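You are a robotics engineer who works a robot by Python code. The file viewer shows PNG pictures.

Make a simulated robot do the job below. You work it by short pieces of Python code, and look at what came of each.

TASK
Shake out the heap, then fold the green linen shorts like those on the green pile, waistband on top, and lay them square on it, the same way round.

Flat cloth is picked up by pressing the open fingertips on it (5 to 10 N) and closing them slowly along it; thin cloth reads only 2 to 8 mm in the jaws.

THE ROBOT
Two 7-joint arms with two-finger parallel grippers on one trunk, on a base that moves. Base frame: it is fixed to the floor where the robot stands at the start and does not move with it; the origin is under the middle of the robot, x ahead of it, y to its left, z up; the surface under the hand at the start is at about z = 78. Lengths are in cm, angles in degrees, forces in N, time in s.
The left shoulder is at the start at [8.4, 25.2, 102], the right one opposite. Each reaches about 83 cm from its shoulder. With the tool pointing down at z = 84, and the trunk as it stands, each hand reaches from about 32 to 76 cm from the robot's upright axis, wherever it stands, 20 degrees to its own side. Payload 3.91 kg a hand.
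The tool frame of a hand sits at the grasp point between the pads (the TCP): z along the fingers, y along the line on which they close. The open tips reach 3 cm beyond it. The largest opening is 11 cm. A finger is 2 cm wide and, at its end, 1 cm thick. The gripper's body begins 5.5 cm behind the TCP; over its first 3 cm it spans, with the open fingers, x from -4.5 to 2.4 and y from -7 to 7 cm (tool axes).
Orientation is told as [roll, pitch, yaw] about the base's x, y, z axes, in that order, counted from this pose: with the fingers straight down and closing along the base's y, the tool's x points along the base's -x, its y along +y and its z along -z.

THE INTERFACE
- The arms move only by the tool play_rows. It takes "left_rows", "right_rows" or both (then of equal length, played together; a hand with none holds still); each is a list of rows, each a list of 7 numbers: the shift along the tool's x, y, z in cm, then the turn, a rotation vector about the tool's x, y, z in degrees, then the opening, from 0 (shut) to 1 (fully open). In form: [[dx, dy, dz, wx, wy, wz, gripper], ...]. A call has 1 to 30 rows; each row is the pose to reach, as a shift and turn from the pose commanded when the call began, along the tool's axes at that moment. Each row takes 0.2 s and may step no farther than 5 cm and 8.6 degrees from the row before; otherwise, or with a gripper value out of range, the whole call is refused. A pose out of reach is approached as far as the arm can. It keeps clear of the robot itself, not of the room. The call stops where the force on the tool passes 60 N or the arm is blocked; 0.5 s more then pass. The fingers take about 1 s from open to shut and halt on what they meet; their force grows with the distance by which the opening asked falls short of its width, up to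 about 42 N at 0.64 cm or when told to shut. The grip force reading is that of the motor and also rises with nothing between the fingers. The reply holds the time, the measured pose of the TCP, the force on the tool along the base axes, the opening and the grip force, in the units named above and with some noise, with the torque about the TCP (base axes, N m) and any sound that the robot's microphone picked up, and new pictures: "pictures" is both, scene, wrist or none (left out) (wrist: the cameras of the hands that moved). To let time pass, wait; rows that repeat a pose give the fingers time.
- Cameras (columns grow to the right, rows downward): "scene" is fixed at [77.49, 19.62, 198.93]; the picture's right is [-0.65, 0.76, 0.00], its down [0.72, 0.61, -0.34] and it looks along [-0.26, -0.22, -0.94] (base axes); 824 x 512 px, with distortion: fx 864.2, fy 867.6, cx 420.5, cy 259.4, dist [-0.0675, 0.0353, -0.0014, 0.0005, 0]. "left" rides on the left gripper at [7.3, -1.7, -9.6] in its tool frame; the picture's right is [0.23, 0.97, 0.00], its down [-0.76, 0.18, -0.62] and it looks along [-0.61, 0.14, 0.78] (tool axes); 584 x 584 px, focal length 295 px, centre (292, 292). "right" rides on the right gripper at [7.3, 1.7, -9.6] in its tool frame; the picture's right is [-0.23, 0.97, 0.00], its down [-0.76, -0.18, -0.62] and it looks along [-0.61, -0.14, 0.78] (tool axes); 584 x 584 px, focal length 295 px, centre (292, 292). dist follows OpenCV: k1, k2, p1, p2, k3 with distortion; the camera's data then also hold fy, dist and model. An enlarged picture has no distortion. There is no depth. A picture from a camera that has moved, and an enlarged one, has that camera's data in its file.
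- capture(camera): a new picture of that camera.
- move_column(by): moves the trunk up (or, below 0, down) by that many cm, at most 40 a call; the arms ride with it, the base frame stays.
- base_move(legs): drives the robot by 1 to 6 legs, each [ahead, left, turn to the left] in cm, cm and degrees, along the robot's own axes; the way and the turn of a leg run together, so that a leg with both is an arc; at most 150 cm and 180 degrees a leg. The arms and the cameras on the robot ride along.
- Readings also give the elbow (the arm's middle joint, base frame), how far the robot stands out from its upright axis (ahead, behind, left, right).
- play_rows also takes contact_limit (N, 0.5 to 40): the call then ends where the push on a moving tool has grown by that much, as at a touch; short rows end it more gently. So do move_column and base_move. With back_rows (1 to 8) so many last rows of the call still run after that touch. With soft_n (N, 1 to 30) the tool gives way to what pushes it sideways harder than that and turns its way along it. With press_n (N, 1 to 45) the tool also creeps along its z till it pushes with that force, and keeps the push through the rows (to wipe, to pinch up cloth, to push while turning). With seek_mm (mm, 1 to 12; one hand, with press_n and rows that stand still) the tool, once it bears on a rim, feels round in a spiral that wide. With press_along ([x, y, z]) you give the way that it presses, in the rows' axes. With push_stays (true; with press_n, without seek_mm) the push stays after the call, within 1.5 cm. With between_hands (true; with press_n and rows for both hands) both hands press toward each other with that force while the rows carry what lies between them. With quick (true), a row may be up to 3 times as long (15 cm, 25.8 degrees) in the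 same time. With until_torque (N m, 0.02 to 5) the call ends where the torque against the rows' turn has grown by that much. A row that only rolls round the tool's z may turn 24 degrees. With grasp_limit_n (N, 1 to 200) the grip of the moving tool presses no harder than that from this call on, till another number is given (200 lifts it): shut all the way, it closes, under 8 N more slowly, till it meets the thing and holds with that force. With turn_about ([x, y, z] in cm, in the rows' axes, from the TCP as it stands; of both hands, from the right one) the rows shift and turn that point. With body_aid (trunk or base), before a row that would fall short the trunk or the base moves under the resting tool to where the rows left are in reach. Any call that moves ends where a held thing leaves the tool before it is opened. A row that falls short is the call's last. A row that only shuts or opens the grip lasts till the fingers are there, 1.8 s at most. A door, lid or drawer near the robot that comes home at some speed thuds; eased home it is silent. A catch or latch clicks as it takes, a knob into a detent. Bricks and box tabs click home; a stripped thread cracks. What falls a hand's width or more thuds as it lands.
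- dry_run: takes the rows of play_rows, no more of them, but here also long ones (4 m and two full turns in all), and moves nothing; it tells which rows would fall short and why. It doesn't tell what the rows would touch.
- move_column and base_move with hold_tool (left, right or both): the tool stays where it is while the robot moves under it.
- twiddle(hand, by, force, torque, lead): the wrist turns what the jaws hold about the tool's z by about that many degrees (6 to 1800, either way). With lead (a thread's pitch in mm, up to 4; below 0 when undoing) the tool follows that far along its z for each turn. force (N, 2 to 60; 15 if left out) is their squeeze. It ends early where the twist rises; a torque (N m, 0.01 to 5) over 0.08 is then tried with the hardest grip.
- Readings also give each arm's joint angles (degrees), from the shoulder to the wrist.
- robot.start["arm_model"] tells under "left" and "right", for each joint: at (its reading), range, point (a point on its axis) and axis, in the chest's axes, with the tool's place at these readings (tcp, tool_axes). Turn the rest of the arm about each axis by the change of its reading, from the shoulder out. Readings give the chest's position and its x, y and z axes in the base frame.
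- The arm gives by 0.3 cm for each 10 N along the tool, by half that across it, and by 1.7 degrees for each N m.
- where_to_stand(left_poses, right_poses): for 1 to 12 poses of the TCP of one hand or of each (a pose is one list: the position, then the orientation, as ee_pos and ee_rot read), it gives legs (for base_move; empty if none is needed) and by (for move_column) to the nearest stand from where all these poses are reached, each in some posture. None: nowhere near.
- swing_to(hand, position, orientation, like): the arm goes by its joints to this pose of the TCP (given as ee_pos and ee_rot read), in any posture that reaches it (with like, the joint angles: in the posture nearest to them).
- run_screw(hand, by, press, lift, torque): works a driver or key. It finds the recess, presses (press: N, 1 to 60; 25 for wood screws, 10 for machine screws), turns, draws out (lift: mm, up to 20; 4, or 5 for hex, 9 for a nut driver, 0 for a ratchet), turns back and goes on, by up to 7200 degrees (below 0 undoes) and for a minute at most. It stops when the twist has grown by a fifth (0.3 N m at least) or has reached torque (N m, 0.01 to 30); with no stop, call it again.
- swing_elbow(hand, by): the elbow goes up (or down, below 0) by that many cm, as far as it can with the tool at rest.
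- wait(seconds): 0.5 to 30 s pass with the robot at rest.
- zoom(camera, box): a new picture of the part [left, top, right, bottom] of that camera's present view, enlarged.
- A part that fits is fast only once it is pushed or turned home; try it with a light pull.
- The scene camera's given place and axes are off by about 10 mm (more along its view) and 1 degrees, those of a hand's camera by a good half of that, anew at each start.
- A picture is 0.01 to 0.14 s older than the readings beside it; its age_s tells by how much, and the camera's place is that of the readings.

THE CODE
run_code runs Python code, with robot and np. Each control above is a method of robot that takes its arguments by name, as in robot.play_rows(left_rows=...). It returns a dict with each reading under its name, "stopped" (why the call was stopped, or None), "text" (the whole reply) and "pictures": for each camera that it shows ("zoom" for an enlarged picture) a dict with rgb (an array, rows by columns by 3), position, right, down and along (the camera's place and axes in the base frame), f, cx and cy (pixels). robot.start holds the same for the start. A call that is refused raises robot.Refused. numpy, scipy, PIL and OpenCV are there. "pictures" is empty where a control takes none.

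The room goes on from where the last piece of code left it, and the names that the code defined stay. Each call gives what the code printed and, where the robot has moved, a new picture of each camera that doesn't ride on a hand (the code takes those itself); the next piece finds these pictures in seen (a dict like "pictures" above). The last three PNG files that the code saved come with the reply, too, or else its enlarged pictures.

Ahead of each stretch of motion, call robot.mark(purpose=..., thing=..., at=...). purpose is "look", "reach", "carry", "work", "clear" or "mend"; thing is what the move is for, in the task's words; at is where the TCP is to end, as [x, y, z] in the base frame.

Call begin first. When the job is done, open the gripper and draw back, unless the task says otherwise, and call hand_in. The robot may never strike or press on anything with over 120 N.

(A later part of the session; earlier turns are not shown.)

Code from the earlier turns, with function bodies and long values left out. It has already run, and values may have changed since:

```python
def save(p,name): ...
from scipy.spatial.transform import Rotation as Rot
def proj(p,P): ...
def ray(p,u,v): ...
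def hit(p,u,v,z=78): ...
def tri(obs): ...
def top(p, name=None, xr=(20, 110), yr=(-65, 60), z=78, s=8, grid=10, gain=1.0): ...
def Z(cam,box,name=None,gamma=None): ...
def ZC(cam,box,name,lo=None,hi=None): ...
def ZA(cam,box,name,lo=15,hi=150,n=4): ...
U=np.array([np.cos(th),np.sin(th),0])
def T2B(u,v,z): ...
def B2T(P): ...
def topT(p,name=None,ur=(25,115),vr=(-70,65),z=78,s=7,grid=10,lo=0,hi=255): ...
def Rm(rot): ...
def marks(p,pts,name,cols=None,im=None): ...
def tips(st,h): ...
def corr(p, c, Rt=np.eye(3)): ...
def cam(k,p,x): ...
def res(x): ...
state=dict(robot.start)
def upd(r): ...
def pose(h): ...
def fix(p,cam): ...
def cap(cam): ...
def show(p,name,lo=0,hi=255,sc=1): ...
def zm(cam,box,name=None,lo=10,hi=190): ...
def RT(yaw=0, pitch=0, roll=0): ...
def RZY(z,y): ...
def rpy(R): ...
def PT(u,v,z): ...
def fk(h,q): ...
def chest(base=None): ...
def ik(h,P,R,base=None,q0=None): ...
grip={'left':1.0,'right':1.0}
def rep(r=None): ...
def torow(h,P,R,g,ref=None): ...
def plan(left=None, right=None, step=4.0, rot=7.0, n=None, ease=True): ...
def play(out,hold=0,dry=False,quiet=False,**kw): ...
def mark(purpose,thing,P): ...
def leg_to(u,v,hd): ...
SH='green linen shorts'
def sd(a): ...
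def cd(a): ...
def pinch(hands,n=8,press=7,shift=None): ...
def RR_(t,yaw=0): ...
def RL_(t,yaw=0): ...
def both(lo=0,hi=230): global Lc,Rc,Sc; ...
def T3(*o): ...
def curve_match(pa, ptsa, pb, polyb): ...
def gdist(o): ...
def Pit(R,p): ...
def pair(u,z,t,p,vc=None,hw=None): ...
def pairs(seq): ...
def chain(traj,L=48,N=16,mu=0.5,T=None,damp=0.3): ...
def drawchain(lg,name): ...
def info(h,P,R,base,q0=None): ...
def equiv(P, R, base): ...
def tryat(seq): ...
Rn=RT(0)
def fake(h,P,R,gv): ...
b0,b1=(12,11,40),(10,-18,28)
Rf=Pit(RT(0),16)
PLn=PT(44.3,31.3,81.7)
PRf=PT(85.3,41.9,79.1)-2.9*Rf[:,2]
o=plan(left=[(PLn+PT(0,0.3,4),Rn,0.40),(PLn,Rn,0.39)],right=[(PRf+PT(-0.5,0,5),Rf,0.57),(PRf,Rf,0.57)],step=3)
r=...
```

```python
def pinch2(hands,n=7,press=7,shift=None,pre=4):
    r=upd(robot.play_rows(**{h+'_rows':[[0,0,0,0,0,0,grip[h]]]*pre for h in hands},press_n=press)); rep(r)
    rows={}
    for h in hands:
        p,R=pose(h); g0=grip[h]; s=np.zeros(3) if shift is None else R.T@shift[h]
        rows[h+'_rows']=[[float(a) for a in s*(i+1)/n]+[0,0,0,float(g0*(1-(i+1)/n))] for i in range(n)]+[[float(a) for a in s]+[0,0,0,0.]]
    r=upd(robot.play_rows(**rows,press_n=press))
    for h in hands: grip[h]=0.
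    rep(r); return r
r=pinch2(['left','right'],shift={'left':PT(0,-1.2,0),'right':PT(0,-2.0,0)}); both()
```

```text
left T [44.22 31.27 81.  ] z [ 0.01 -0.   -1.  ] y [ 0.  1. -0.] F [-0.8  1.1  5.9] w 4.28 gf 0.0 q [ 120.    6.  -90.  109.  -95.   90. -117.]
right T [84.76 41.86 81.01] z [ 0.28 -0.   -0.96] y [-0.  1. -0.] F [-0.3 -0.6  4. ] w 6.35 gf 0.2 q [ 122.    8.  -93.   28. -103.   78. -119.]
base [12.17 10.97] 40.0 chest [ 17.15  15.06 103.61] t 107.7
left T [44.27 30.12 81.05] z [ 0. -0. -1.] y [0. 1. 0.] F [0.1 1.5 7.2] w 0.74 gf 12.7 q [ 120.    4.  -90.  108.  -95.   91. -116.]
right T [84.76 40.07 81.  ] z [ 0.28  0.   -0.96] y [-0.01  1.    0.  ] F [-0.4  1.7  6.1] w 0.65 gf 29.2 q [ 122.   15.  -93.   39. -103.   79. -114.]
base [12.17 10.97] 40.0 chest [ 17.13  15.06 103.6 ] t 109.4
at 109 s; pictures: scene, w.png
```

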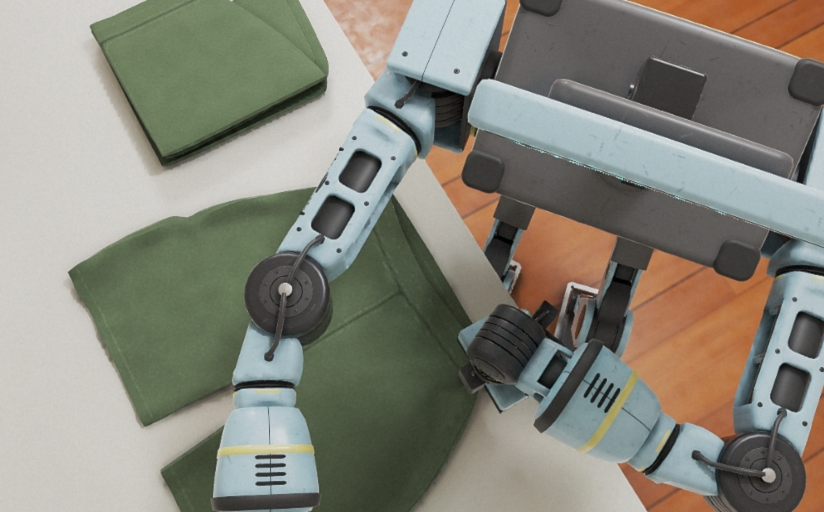

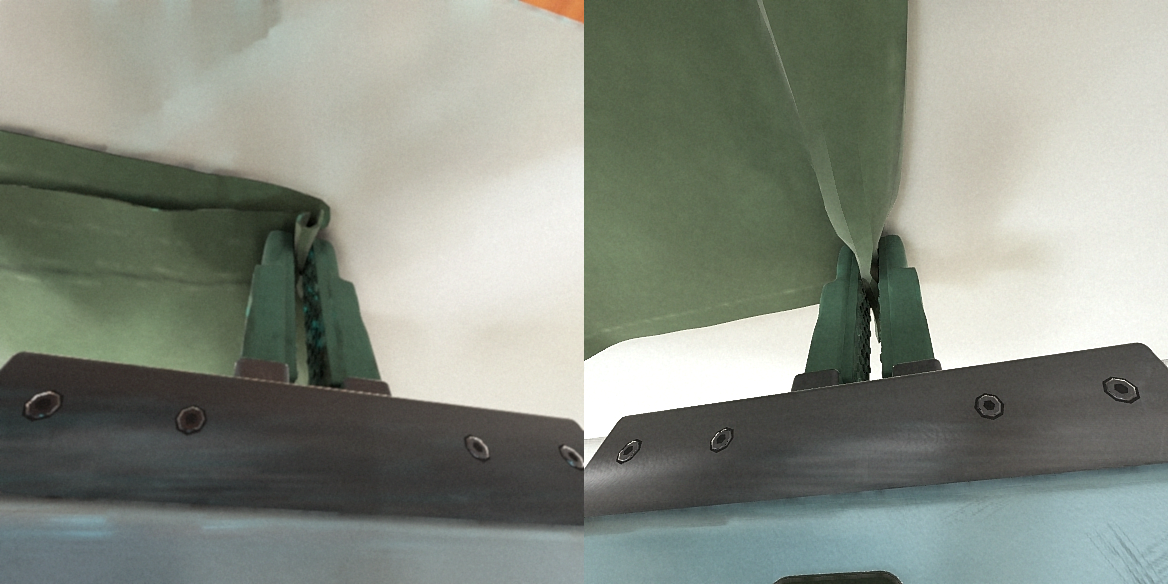

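```python
def Rol(R,a): return Rot.from_rotvec(U*np.radians(a)).as_matrix()@R     # fingers toward +v
def Yaw(R,a): return Rot.from_euler('z',a,degrees=True).as_matrix()@R
def tp(u,v,z,R): return (PT(u,v,z)-2.9*R[:,2],R)
def basenow():
    x,y,hd=state['robot x, y, heading']; b=B2T([x,y,0]); return (b[0],b[1],hd+19.4)
def rigid_base(a0,b0_,a1,b1_):
    a0,b0_,a1,b1_=[np.array(q,float) for q in(a0,b0_,a1,b1_)]
    an=np.arctan2(*(b1_-a1)[::-1])-np.arctan2(*(b0_-a0)[::-1]); Q=np.array([[np.cos(an),-np.sin(an)],[np.sin(an),np.cos(an)]])
    b=basenow(); p=Q@(np.array(b[:2])-(a0+b0_)/2)+(a1+b1_)/2; return (round(p[0],2),round(p[1],2),round(b[2]+np.degrees(an),2))
n1=[tp(44.4,28.8,82.5,Rn),tp(44.6,24.5,87.5,Rn)]; f1=[tp(85.7,37.3,85,Rf),tp(86.1,30.5,93,Rf)]
B1=rigid_base((44.6,24.5),(86.1,30.5),(44.9,2.5),(86.7,-0.5)); print(B1)
Rn3=Rol(Yaw(RT(0),-3),32); Rf3=Rol(Yaw(Pit(RT(0),14),-3),32)
n3=[tp(45,-0.8,84,Rol(Yaw(Rn,-7),18)),tp(45,-2.6,80.2,Rn3)]; f3=[tp(86.8,-6,86,Rol(Yaw(Rf,-7),18)),tp(86.9,-8.7,80.2,Rf3)]
b=basenow()
r=tryat([(b,n1[0],f1[0]),(b,n1[1],f1[1]),(B1,n3[0],f3[0]),(B1,n3[1],f3[1]),(B1,(n3[1][0]+PT(0,-5,7),Rn3),(f3[1][0]+PT(0,-6,7),Rf3))])
print(info('left',*n3[1],B1)); print(info('right',*f3[1],B1))
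```

```text
(np.float64(10.32), np.float64(-3.79), np.float64(27.67))
14 rows; left hand would fall short: row 7, 8, 9, 10, 11, 12, 13, 14 (row 7: the arm would meet the robot's body; short by 0.5 cm and 2.0 degrees; no clear posture reaches the last pose from here; it does with the base -14.1 cm ahead and -14.1 to the left and the trunk moved by 15.0; with body_aid the robot looks for a place from which the rows are in reach)
l e4.87 q[118, -21, -90, 94, -99, 113, -98] wr_chest[19, -19, 9]
r e0.0 q[113, 63, -80, 81, -82, 57, -132] wr_chest[43, -47, 24]
at 109 s; pictures: scene
```

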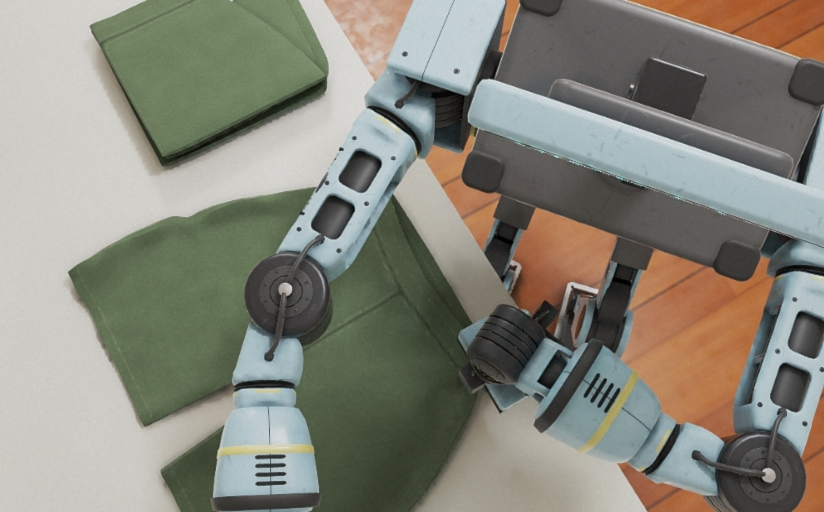

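```python
Rn3=Rol(Yaw(RT(0),-3),25); Rf3=Rol(Yaw(Pit(RT(0),18),-3),30)
n2=tp(44.9,2.5,87.5,Yaw(Rn,-12.3)); f2=tp(86.7,-0.5,93,Yaw(Rf,-12.3))
n3=[tp(45,-0.8,84,Rol(Yaw(Rn,-7),14)),tp(45,-2.6,80.2,Rn3)]; f3=[tp(86.8,-6,86,Rol(Yaw(Rf,-7),18)),tp(86.9,-8.7,80.2,Rf3)]
for B2 in [(11,-15,22),(10,-16,24),(10,-19,27),(12,-14,17)]:
    print(B2)
    r=tryat([(b,n1[0],f1[0]),(b,n1[1],f1[1]),(B2,n2,f2),(B2,n3[0],f3[0]),(B2,n3[1],f3[1]),(B2,(n3[1][0]+PT(0,-3,6),Rol(Rn3,-8)),(f3[1][0]+PT(0,-5,7),Rf3))])
```

```text
(11, -15, 22)
20 rows; right hand would fall short: row 11 (row 11: the arm is stretched; short by 0.8 cm and 0.0 degrees; another posture of the arm reaches the last pose; with body_aid the robot looks for a place from which the rows are in reach)
(10, -16, 24)
19 rows; right hand would fall short: row 10, 11 (row 10: the arm is stretched; short by 1.1 cm and 0.0 degrees; another posture of the arm reaches the last pose; with body_aid the robot looks for a place from which the rows are in reach)
(10, -19, 27)
19 rows; right hand would fall short: row 10, 11 (row 10: the arm is stretched; short by 1.8 cm and 0.0 degrees; another posture of the arm reaches the last pose; with body_aid the robot looks for a place from which the rows are in reach)
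(12, -14, 17)
21 rows; right hand would fall short: row 12, 13 (row 12: the arm is stretched; short by 2.3 cm and 1.0 degrees; another posture of the arm reaches the last pose; with body_aid the robot looks for a place from which the rows are in reach)
at 109 s; pictures: scene
```

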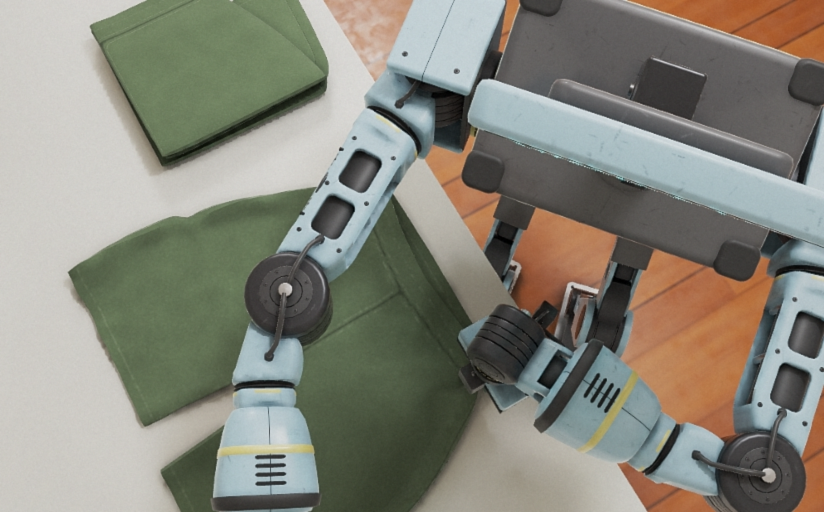

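```python
Rf2=Pit(RT(0),21)
f1=[tp(85.7,37.3,85,Pit(RT(0),18)),tp(86.1,30.5,93,Rf2)]; f2=tp(86.7,-0.5,93,Yaw(Rf2,-12.3)); B2=(11.5,-15,26)
r=tryat([(b,n1[0],f1[0]),(b,n1[1],f1[1]),(B2,n2,f2),(B2,n3[0],f3[0]),(B2,n3[1],f3[1]),(B2,(n3[1][0]+PT(0,-3,6),Rol(Rn3,-8)),(f3[1][0]+PT(0,-5,7),Rf3))])
if 'every row' in r['text']:
    mark('work',SH,f3[1][0])
    o=plan(left=[(*w,0) for w in n1],right=[(*w,0) for w in f1],step=2.6); r=play(o); both()
```

```text
18 rows; every row is in reach
left T [44.63 24.46 90.12] z [-0.01  0.   -1.  ] y [0. 1. 0.] F [ 0.4  0.1 -0.5] w 0.31 gf 42.1 q [ 128.   -5.  -81.  104.  -84.   98. -111.]
right T [85.19 30.31 95.27] z [ 0.35 -0.   -0.94] y [ 0.  1. -0.] F [-0.6 -0.2 -0.9] w 0.37 gf 41.8 q [ 136.   36.  -91.   69. -103.   93. -108.]
base [12.17 10.97] 40.0 chest [ 17.24  15.1  103.58] t 111.5
at 112 s; pictures: scene, w.png
```

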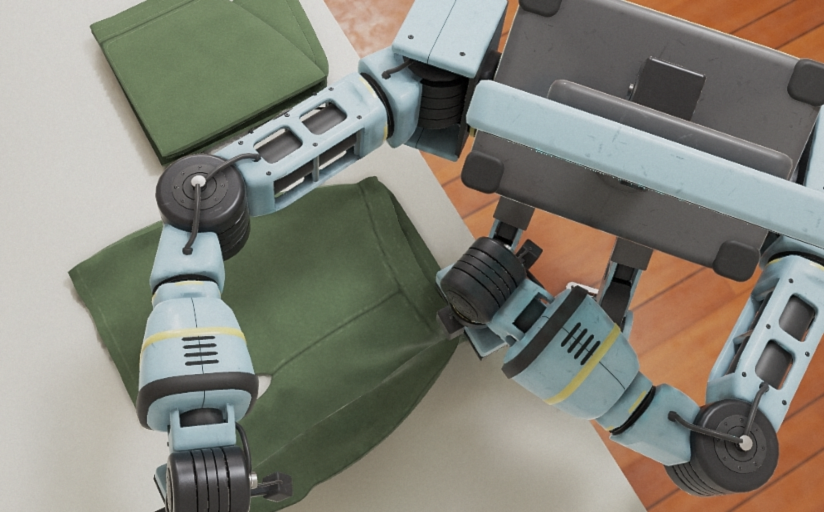

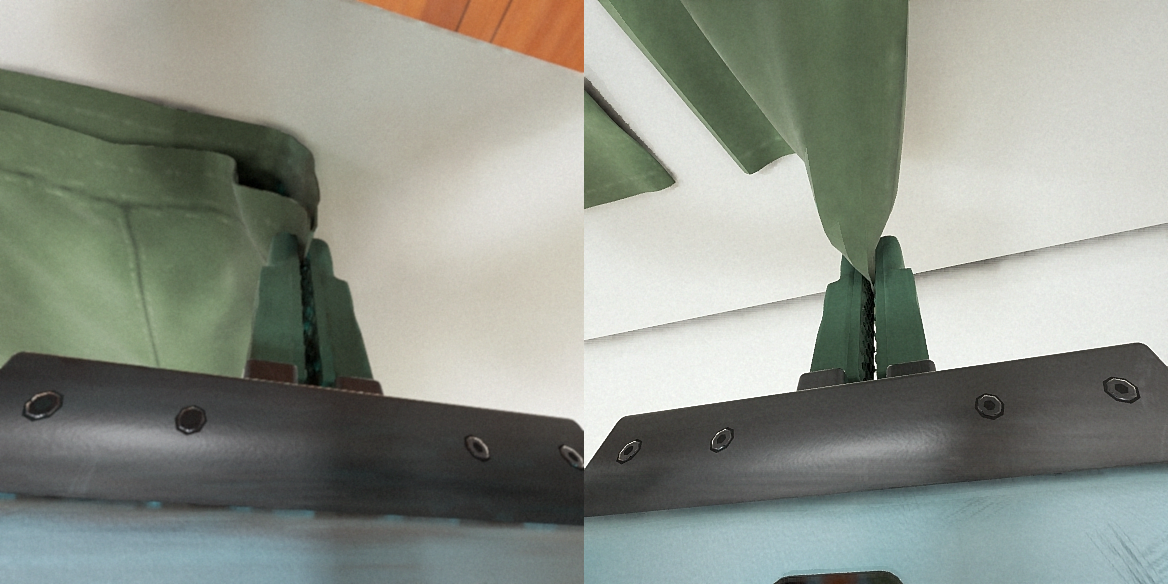

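```python
Rf2=Pit(RT(0),27)
n1b=tp(44.7,22,90,Rn); f1b=tp(86.2,24,99,Rf2)
B1=rigid_base((44.7,22),(86.2,24),(44.9,5),(86.5,4.5)); print(B1); dy=B1[2]-b[2]
n2=tp(44.9,5,90,Yaw(Rn,dy)); f2=tp(86.5,4.5,99,Yaw(Rf2,dy))
Rn3=Rol(Yaw(RT(0),-3),22); Rf3=Rol(Yaw(Pit(RT(0),18),-3),30)
n3=[tp(45,0,85,Rol(Yaw(Rn,-3),12)),tp(45,-2.6,80.2,Rn3)]; f3=[tp(86.8,-4.5,89.5,Rol(Yaw(Pit(RT(0),22),-3),16)),tp(86.9,-8.7,80.2,Rf3)]
for B2 in [(11.5,-15,28),(12,-14,30),(11.5,-17,32)]:
    print(B2)
    r=tryat([(b,n1b,f1b),(B2,n2,f2),(B2,n3[0],f3[0]),(B2,n3[1],f3[1]),(B2,(n3[1][0]+PT(0,-3,6),Rol(Rn3,-8)),(f3[1][0]+PT(0,-5,7),Rf3))])
```

```text
(np.float64(11.79), np.float64(-4.05), np.float64(36.55))
(11.5, -15, 28)
20 rows; every row is in reach
(12, -14, 30)
19 rows; every row is in reach
(11.5, -17, 32)
19 rows; every row is in reach
at 112 s; pictures: scene
```

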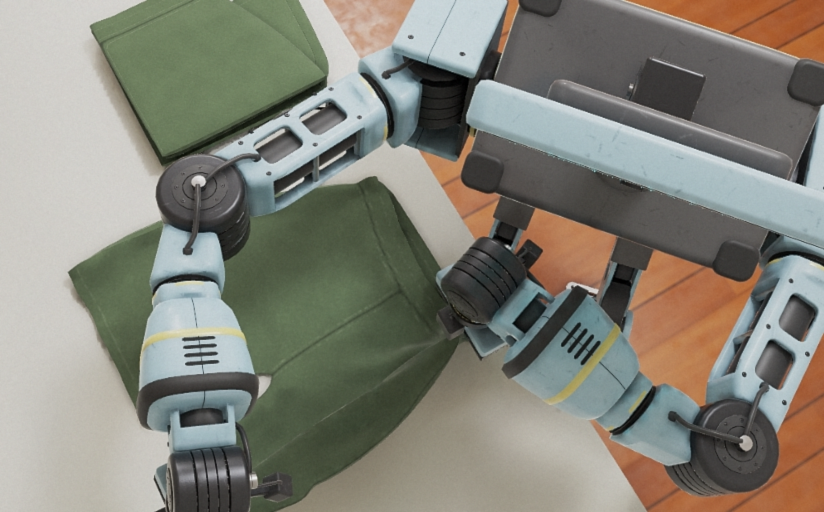

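```python
B2=(11.7,-14.5,29)
o=plan(left=[(*n1b,0)],right=[(*f1b,0)],step=2.6); r=play(o,quiet=True)
r=upd(robot.base_move(legs=[leg_to(*B1)])); rep(r)
if not r['stopped']:
    r=upd(robot.base_move(legs=[leg_to(*B2)],hold_tool='both')); rep(r)
both(); topT(Sc,'t.png',ur=(28,108),vr=(-35,55),s=9,lo=10,hi=230)
```

```text
left T [44.88  4.88 92.9 ] z [ 0. -0. -1.] y [ 0.05  1.   -0.  ] F [ 0.2 -0.6 -0.6] w 0.31 gf 42.2 q [ 134.   -9.  -81.  101.  -79.   96. -109.]
right T [ 85.     4.49 101.49] z [ 0.46 -0.03 -0.89] y [ 0.06  1.   -0.  ] F [-0.4 -0.3 -1.2] w 0.37 gf 41.9 q [ 143.   46.  -90.   83. -106.   97. -107.]
base [11.3  -4.19] 36.6 chest [ 17.04  -0.42 103.59] t 115.4
left T [44.82  5.19 92.89] z [ 0.01 -0.   -1.  ] y [0.05 1.   0.  ] F [ 0.2 -0.3 -0.5] w 0.31 gf 42.3 q [ 132.   16.  -80.  115.  -79.   98. -112.]
right T [ 84.88   4.86 101.48] z [ 0.46 -0.03 -0.89] y [ 0.06  1.   -0.  ] F [-0.8 -0.3 -1.2] w 0.37 gf 42.1 q [ 140.   13.  -90.   50. -106.   92. -113.]
base [ 12.15 -14.86] 29.0 chest [ 17.92 -11.23 103.59] t 118.2
at 118 s; pictures: scene, w.png, t.png
```

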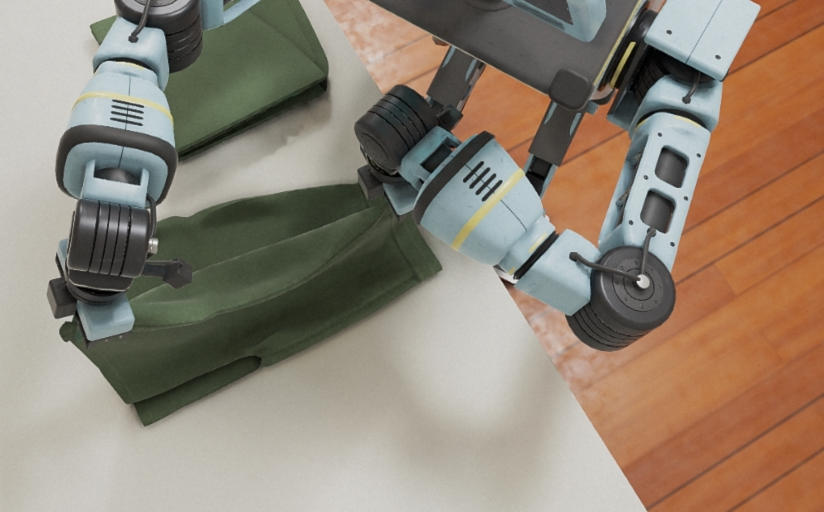

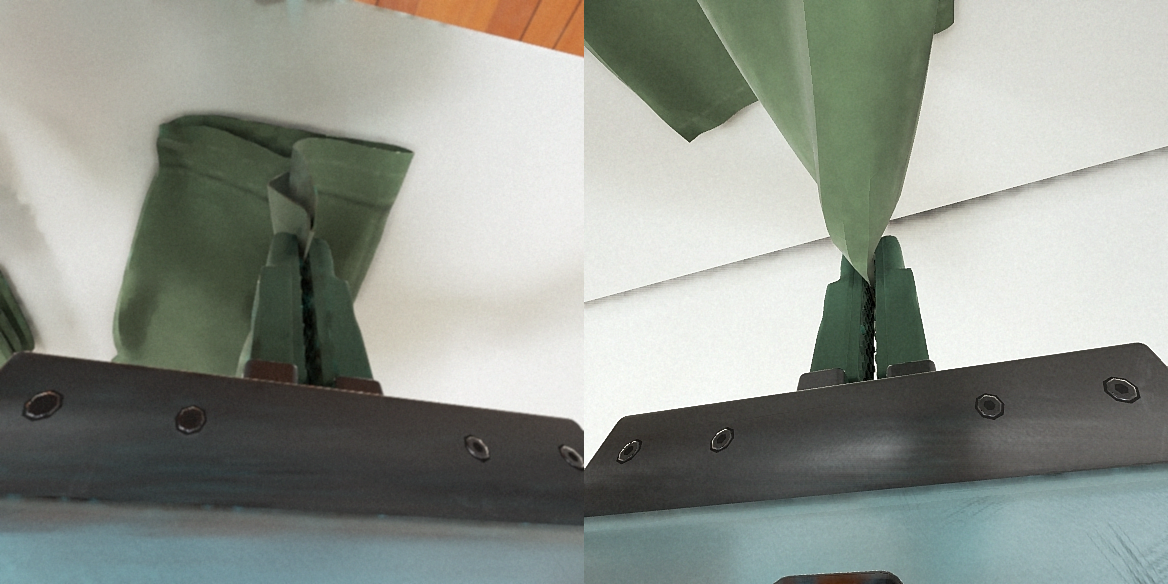

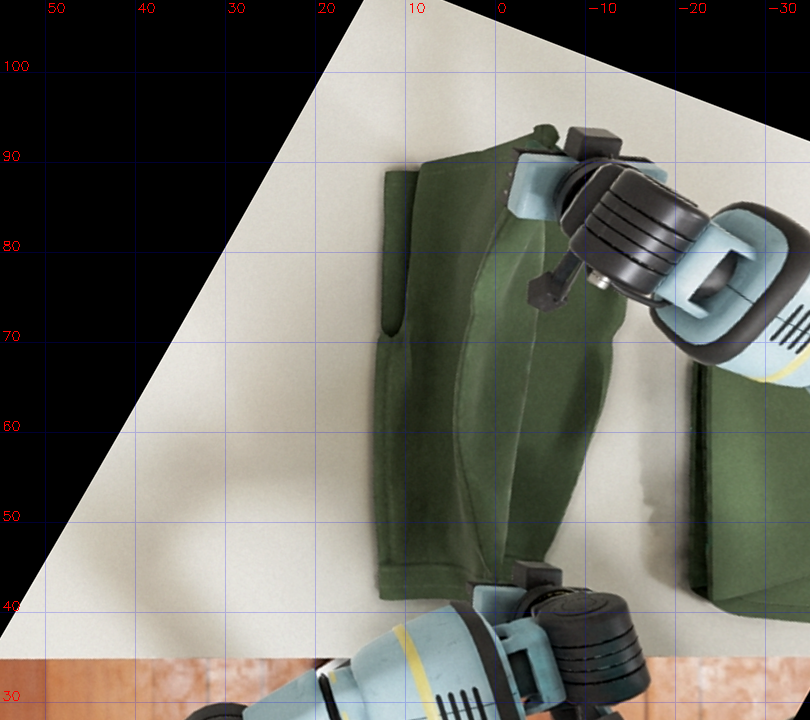

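```python
a=zm('scene',[50,170,270,440],'a.png',20,150); b_=zm('scene',[220,160,460,380],'b.png',20,150); c=zm('left',[130,80,450,400],'c.png',20,190)
```

```text
at 119 s; pictures: a.png, b.png, c.png
```

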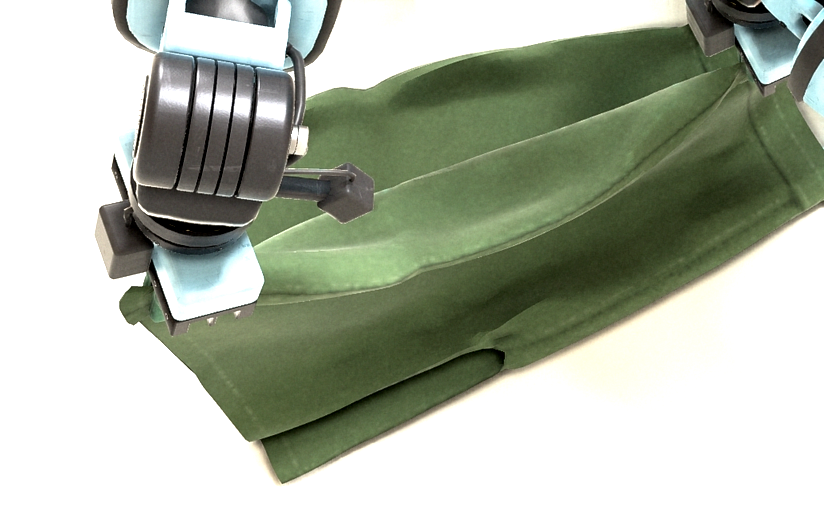

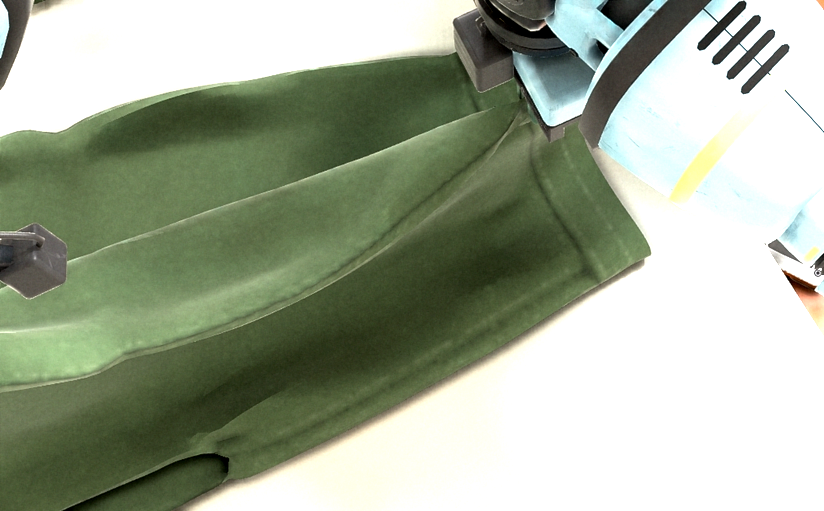

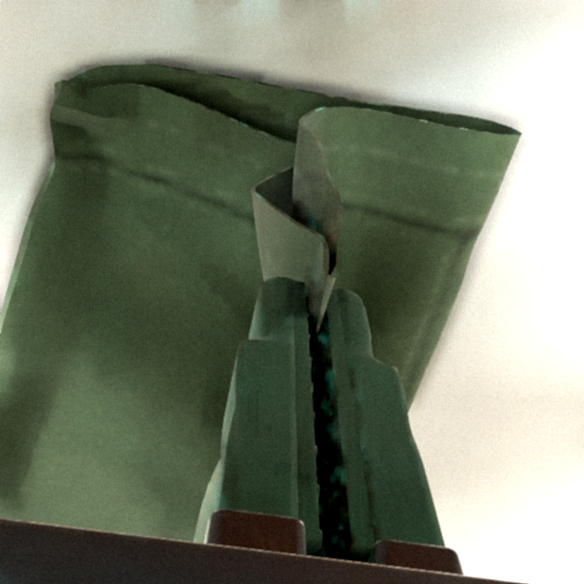

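```python
Rn3=Rol(Yaw(RT(0),-3),24); Rf3=Rol(Yaw(Pit(RT(0),18),-3),38)
n3=[tp(45,-0.3,85.5,Rol(Yaw(Rn,-3),13)),tp(45,-3.3,80.6,Rn3)]; f3=[tp(86.7,-4.5,90,Rol(Yaw(Pit(RT(0),22),-3),20)),tp(86.8,-8.7,81,Rf3)]
o=plan(left=[(*w,0) for w in n3],right=[(*w,0) for w in f3],step=3.2); r=play(o,dry=True)
if 'every row' in r['text']:
    mark('work',SH,f3[1][0]); r=play(o); both(); topT(Sc,'t.png',ur=(34,98),vr=(-28,26),z=78.4,s=13,grid=5,lo=10,hi=200)
```

```text
9 rows; every row is in reach
left T [44.94 -4.56 83.26] z [ 0.    0.41 -0.91] y [0.05 0.91 0.41] F [-0.1 -0.8  0.1] w 0.31 gf 42.1 q [128. -13. -95. 103. -89. 107. -97.]
right T [ 85.87 -10.4   83.22] z [ 0.31  0.57 -0.76] y [0.05 0.79 0.62] F [-0.6  0.4 -0.3] w 0.37 gf 42.2 q [ 111.   58.  -78.   89.  -95.   49. -112.]
base [ 12.16 -14.87] 29.0 chest [ 17.93 -11.27 103.44] t 121.2
at 121 s; pictures: scene, w.png, t.png
```

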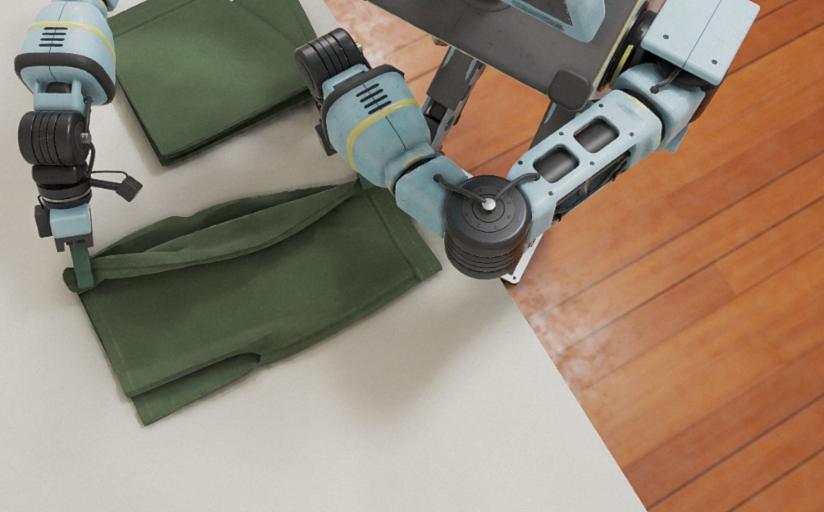

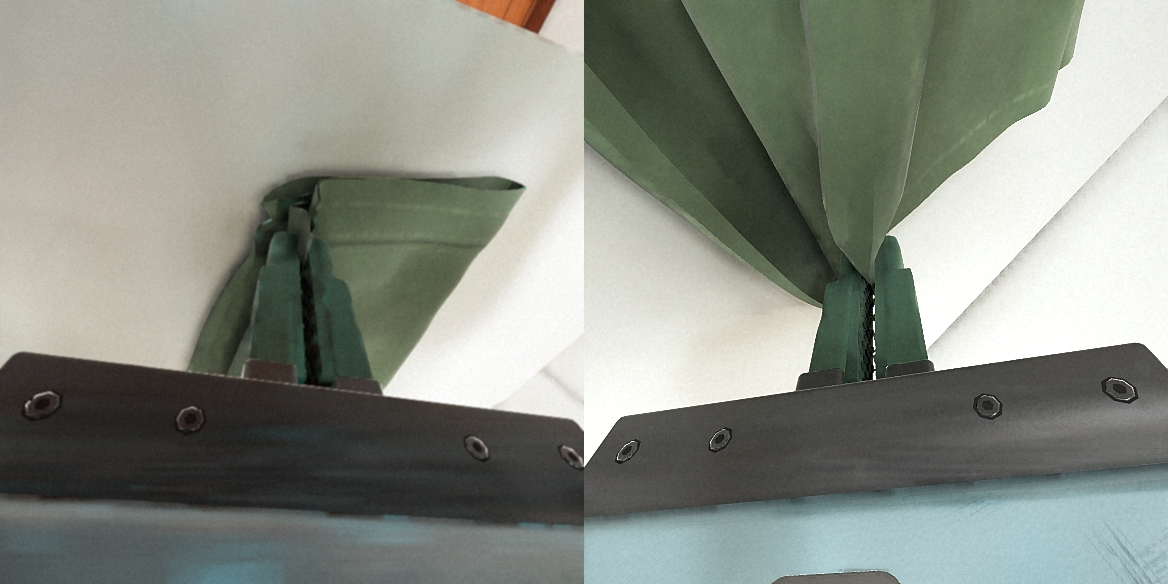

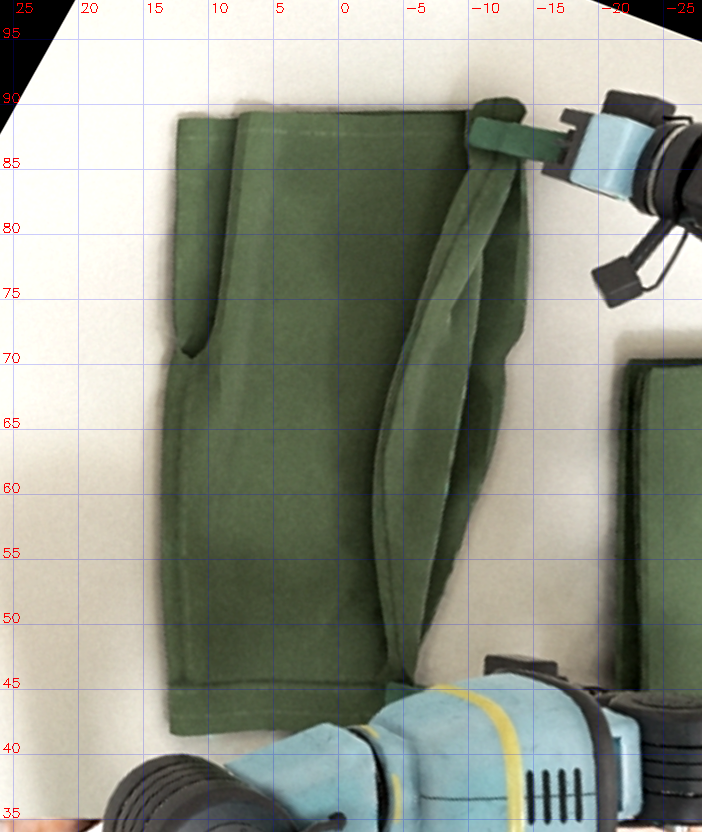

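```python
def RF(p,l): return Rol(Yaw(Pit(RT(0),p),-2),l)
nn=[tp(44.9,2.5,86.5,RF(0,16)),tp(44.8,11.3,91.8,RF(0,8)),tp(44.8,11.6,91.5,RF(0,8))]
ff=[tp(86.6,0.5,92,RF(23,34)),tp(86.3,13.3,100.2,RF(28,32)),tp(86.3,14.2,99.8,RF(28,32))]
o=plan(left=[(*w,0) for w in nn],right=[(*w,0) for w in ff],step=3.0); print(gdist(o)); r=play(o,dry=True)
if 'every row' in r['text']:
    mark('mend',SH,ff[-1][0]); r=play(o); both(); topT(Sc,'t.png',ur=(34,98),vr=(-28,26),z=78.4,s=13,grid=5,lo=10,hi=200)
```

```text
[41.9 41.8 41.8 41.7 41.7 41.8 41.8 41.8 41.8 41.9 41.9 41.9]
12 rows; every row is in reach
left T [44.91 11.26 94.36] z [-0.    0.14 -0.99] y [0.03 0.99 0.14] F [ 0.  -0.4 -0.2] w 0.31 gf 41.9 q [ 142.   22.  -88.  115.  -76.   98. -118.]
right T [ 84.85  12.84 101.96] z [ 0.47  0.46 -0.75] y [0.03 0.85 0.53] F [-1.  -0.2 -0.8] w 0.37 gf 41.6 q [ 134.   17.  -81.   57. -107.   68.  -99.]
base [ 12.15 -14.87] 29.0 chest [ 17.87 -11.28 103.58] t 124.7
at 125 s; pictures: scene, w.png, t.png
```

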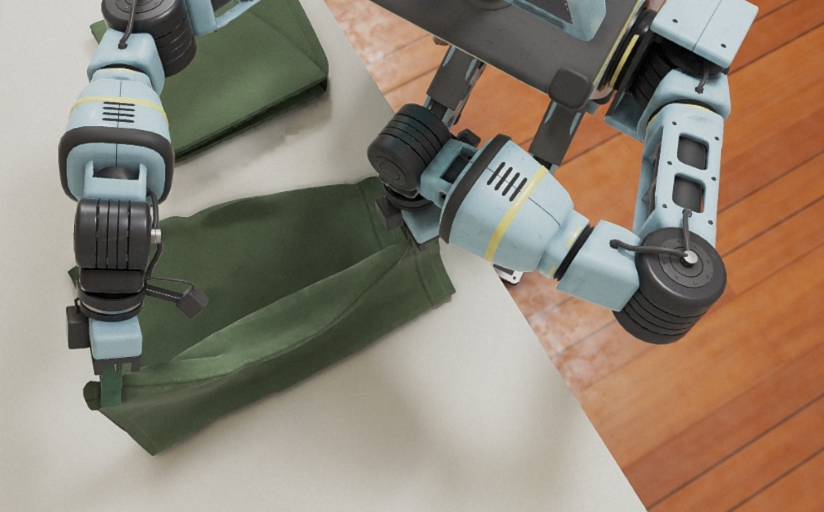

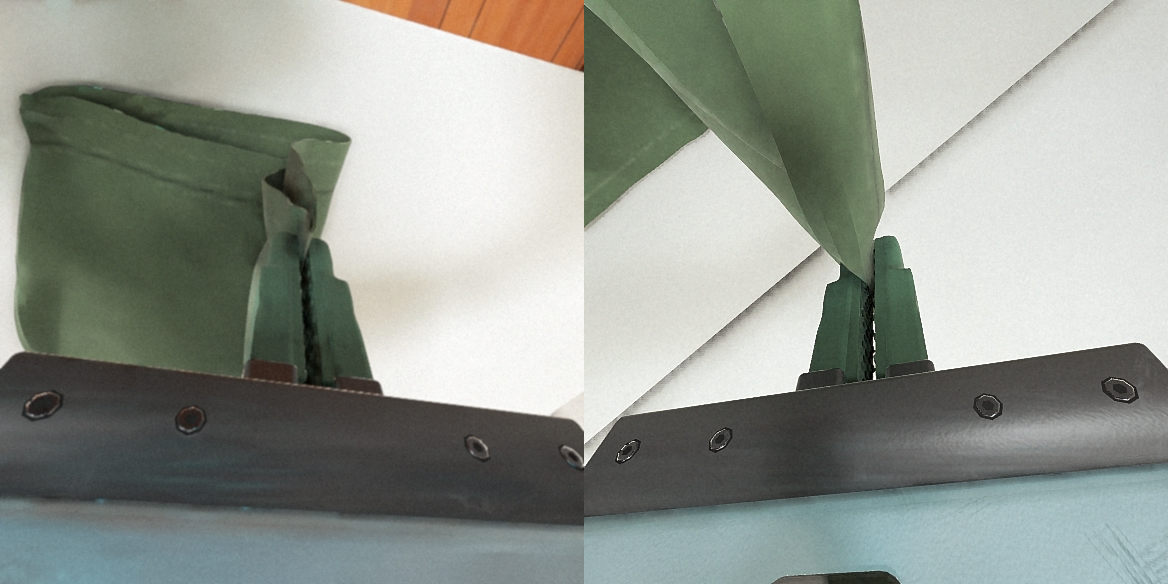

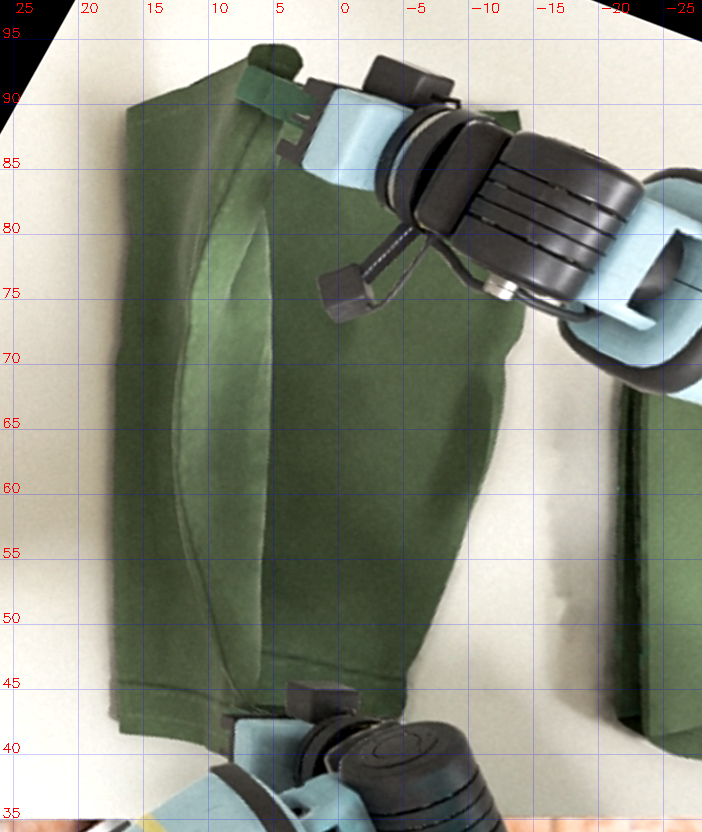

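```python
nn=[tp(44.9,8.5,89,RF(0,12)),tp(45,2.5,84,RF(0,19)),tp(45,-2.0,80.6,RF(0,24))]
ff=[tp(86.4,10.5,95.3,RF(25,33)),tp(86.6,1.5,86.8,RF(21,36)),tp(86.6,-6,80.8,RF(18,38))]
o=plan(left=[(*w,0) for w in nn],right=[(*w,0) for w in ff],step=2.8); print(gdist(o)); r=play(o,dry=True)
def view(): both(); topT(Sc,'t.png',ur=(34,98),vr=(-28,26),z=78.4,s=13,grid=5,lo=10,hi=200)
if 'every row' in r['text']:
    mark('work',SH,ff[-1][0]); r=play(o); view()
```

```text
[41.7 41.7 41.6 41.5 41.5 41.4 41.4 41.4 41.4 41.4 41.5 41.5]
12 rows; every row is in reach
left T [44.94 -3.22 83.2 ] z [ 0.    0.4  -0.92] y [0.03 0.92 0.4 ] F [ 0.1  0.  -0.6] w 0.31 gf 41.7 q [133. -11. -99. 104. -87. 102. -97.]
right T [85.72 -7.77 83.06] z [ 0.31  0.57 -0.76] y [0.03 0.79 0.61] F [-0.4  0.1 -0.5] w 0.37 gf 42.4 q [ 112.   54.  -80.   87.  -97.   49. -110.]
base [ 12.16 -14.87] 29.0 chest [ 17.88 -11.27 103.59] t 130.5
at 131 s; pictures: scene, w.png, t.png
```

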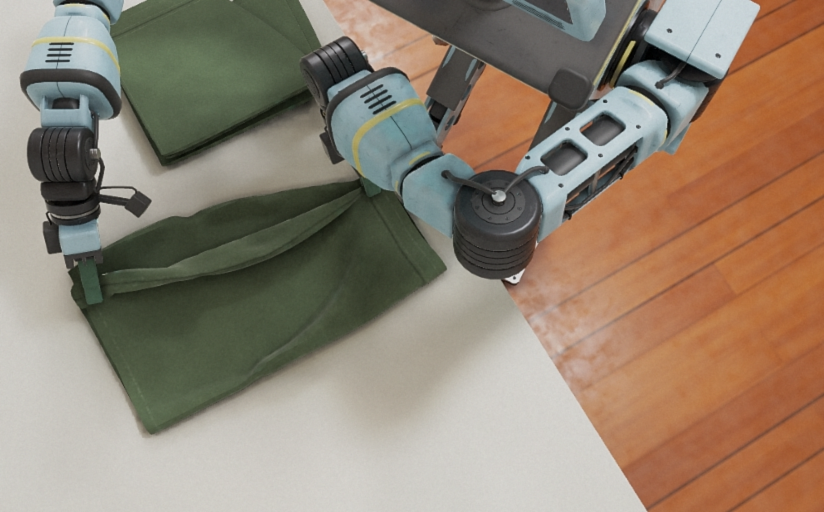

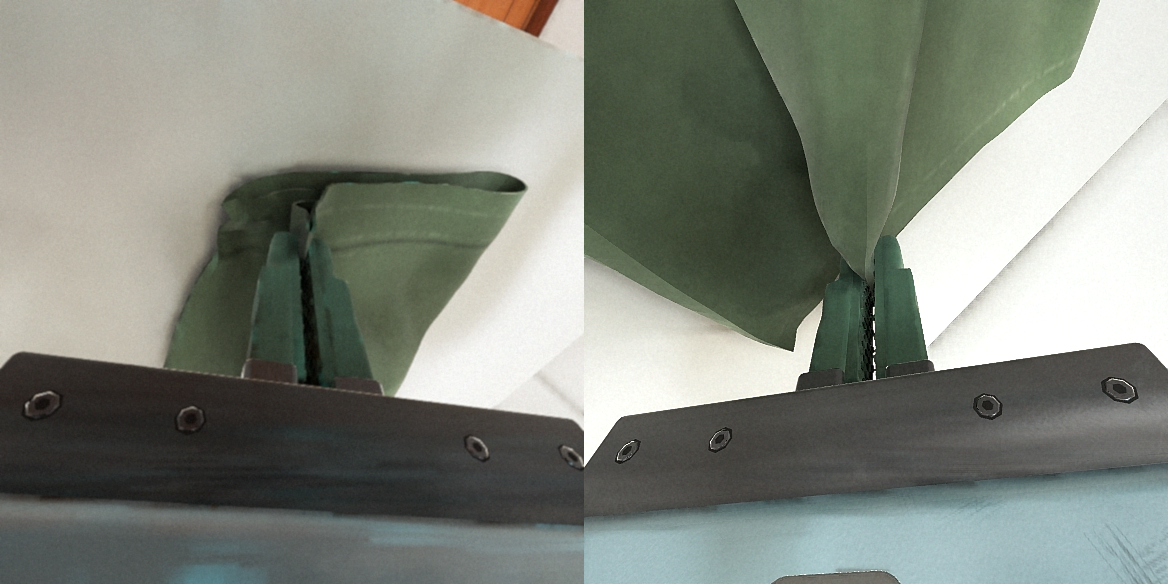

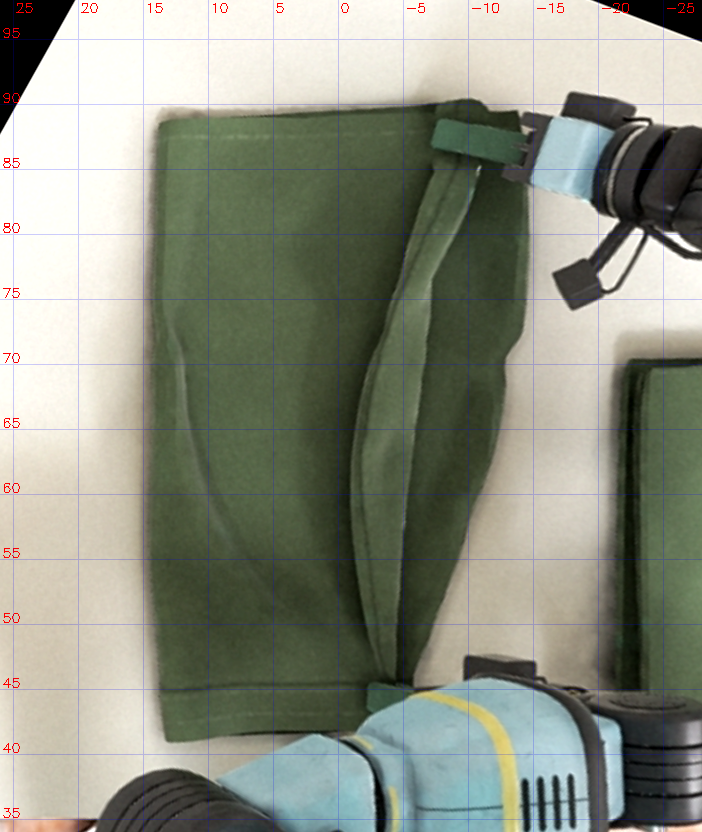

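```python
nn=[tp(45.1,-3.1,80.2,RF(0,25))]; ff=[tp(86.4,-8.7,80.3,RF(18,40))]
o=plan(left=[(*w,0) for w in nn],right=[(*w,0) for w in ff],step=1.0); r=play(o); view()
```

```text
left T [45.1  -4.33 82.85] z [ 0.    0.43 -0.9 ] y [0.03 0.9  0.43] F [-0.5 -0.1 -0.3] w 0.31 gf 42.0 q [127. -13. -96. 102. -91. 108. -96.]
right T [ 85.46 -10.34  82.46] z [ 0.31  0.6  -0.74] y [0.04 0.77 0.64] F [-0.4  0.1 -0.8] w 0.37 gf 41.4 q [ 109.   59.  -79.   90.  -95.   46. -113.]
base [ 12.15 -14.87] 29.0 chest [ 17.87 -11.27 103.61] t 132.6
at 133 s; pictures: scene, w.png, t.png
```

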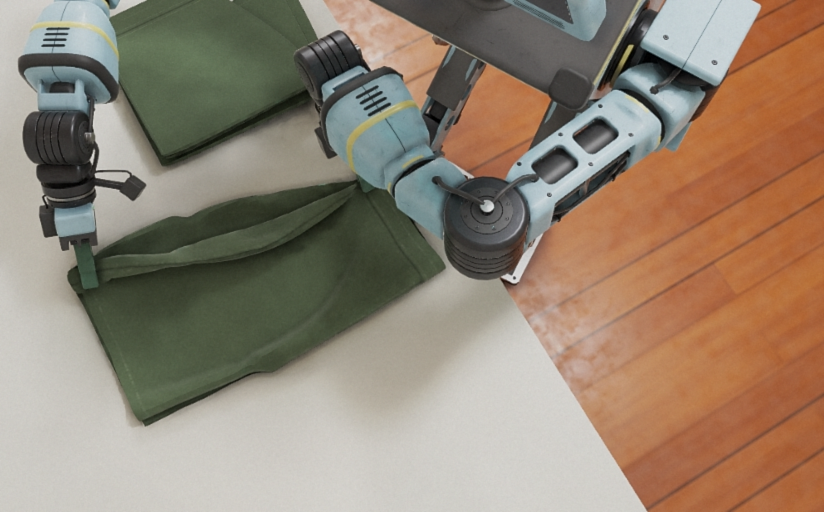

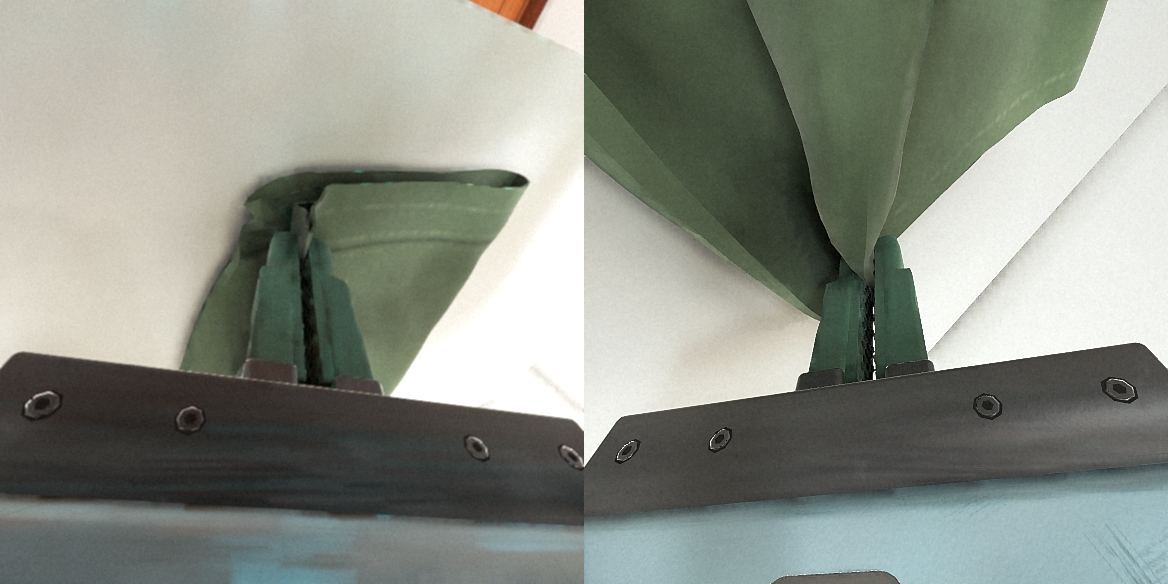

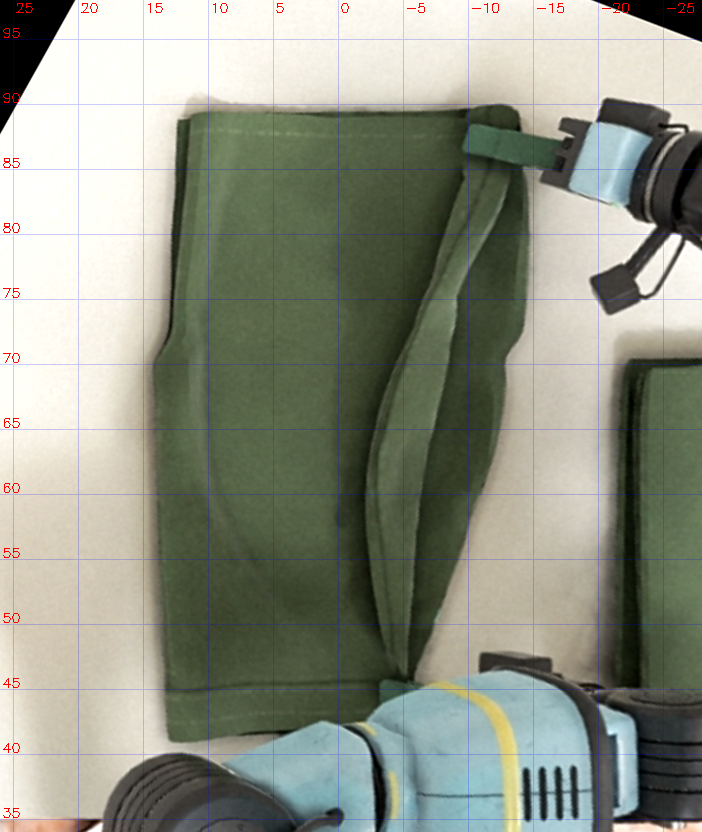

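```python
pl,Rl=pose('left');pr,Rr=pose('right')
o={'left':[(pl+PT(0,0,0.2),Rl,0.1),(pl+PT(0,0,0.5),Rl,0.22),(pl+PT(0,-0.3,0.6),Rl,0.22),(pl+PT(0,-1.6,0.8),Rl,0.22),(pl+PT(0,-3,1.5),Rol(Rl,-3),0.22),(pl+PT(0,-4,4),Rol(Rl,-8),0.25),(pl+PT(0,-3.5,7.5),Rol(Rl,-14),0.3),(pl+PT(0,-2,10.5),Rol(Rl,-20),0.35),(pl+PT(0,-1,12),Rol(Rl,-24),0.4)],
   'right':[(pr+PT(0,0,0.3),Rr,0.1),(pr+PT(0,0,0.8),Rr,0.22),(pr+PT(0,-0.5,0.9),Rr,0.22),(pr+PT(0,-2.5,1),Rr,0.22),(pr+PT(0,-5,1.6),Rr,0.22),(pr+PT(0,-7,4),Rol(Rr,-5),0.25),(pr+PT(-1,-7.5,7.5),Rol(Rr,-11),0.3),(pr+PT(-3,-7,11),Rol(Rr,-17),0.35),(pr+PT(-4.5,-6.5,12.5),Rol(Rr,-21),0.4)]}
r=play(o,dry=True)
if 'every row' in r['text']:
    mark('clear',SH,o['right'][-1][0]); r=play(o); view()
```

```text
9 rows; left hand would fall short: row 4, 5, 6 (row 4: the arm would meet the robot's body; short by 1.3 cm and 0.0 degrees; another posture of the arm reaches the last pose; with body_aid the robot looks for a place from which the rows are in reach)
at 133 s; pictures: scene
```

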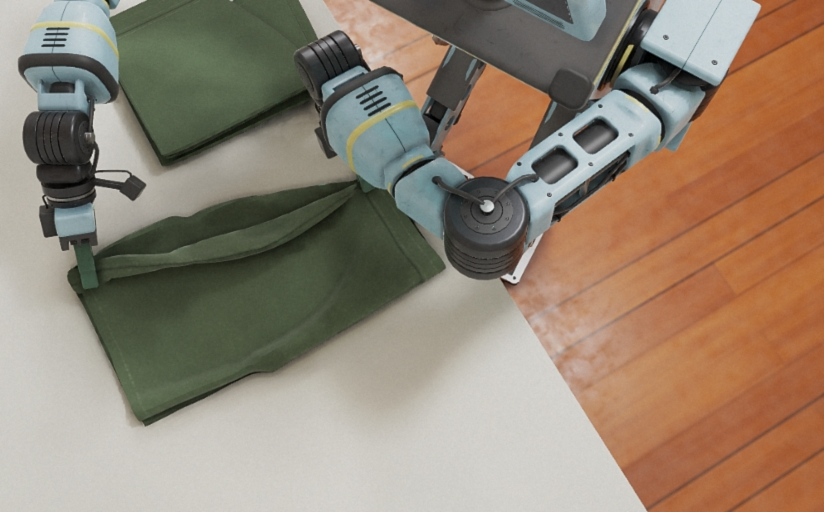

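```python
o['left']=[(pl+PT(0,0,0.2),Rl,0.1),(pl+PT(0,0,0.5),Rl,0.22),(pl+PT(0,-0.2,0.6),Rol(Rl,-3),0.22),(pl+PT(0,-1.2,0.9),Rol(Rl,-9),0.22),(pl+PT(0,-2.4,1.8),Rol(Rl,-16),0.22),(pl+PT(0,-3.2,4),Rol(Rl,-22),0.25),(pl+PT(0,-2.8,7.5),Rol(Rl,-25),0.3),(pl+PT(0.5,-1,10.5),Rol(Rl,-25),0.35),(pl+PT(1,0.5,12),Rol(Rl,-25),0.4)]
r=play(o,dry=True)
if 'every row' in r['text']:
    mark('clear',SH,o['right'][-1][0]); r=play(o); view()
```

```text
9 rows; every row is in reach
left T [46.14 -3.83 94.79] z [ 0.  0. -1.] y [0.04 1.   0.  ] F [-0.5 -0.2 -0.3] w 4.4 gf 0.2 q [ 135.    0.  -79.  106.  -77.   98. -104.]
right T [ 81.01 -16.81  94.9 ] z [ 0.31  0.3  -0.9 ] y [0.04 0.95 0.32] F [ 0.1 -0.2 -0.2] w 4.34 gf 0.1 q [ 127.   63.  -77.  100.  -96.   82. -108.]
base [ 12.16 -14.87] 29.0 chest [ 17.93 -11.29 103.41] t 135.6
at 136 s; pictures: scene, w.png, t.png
```

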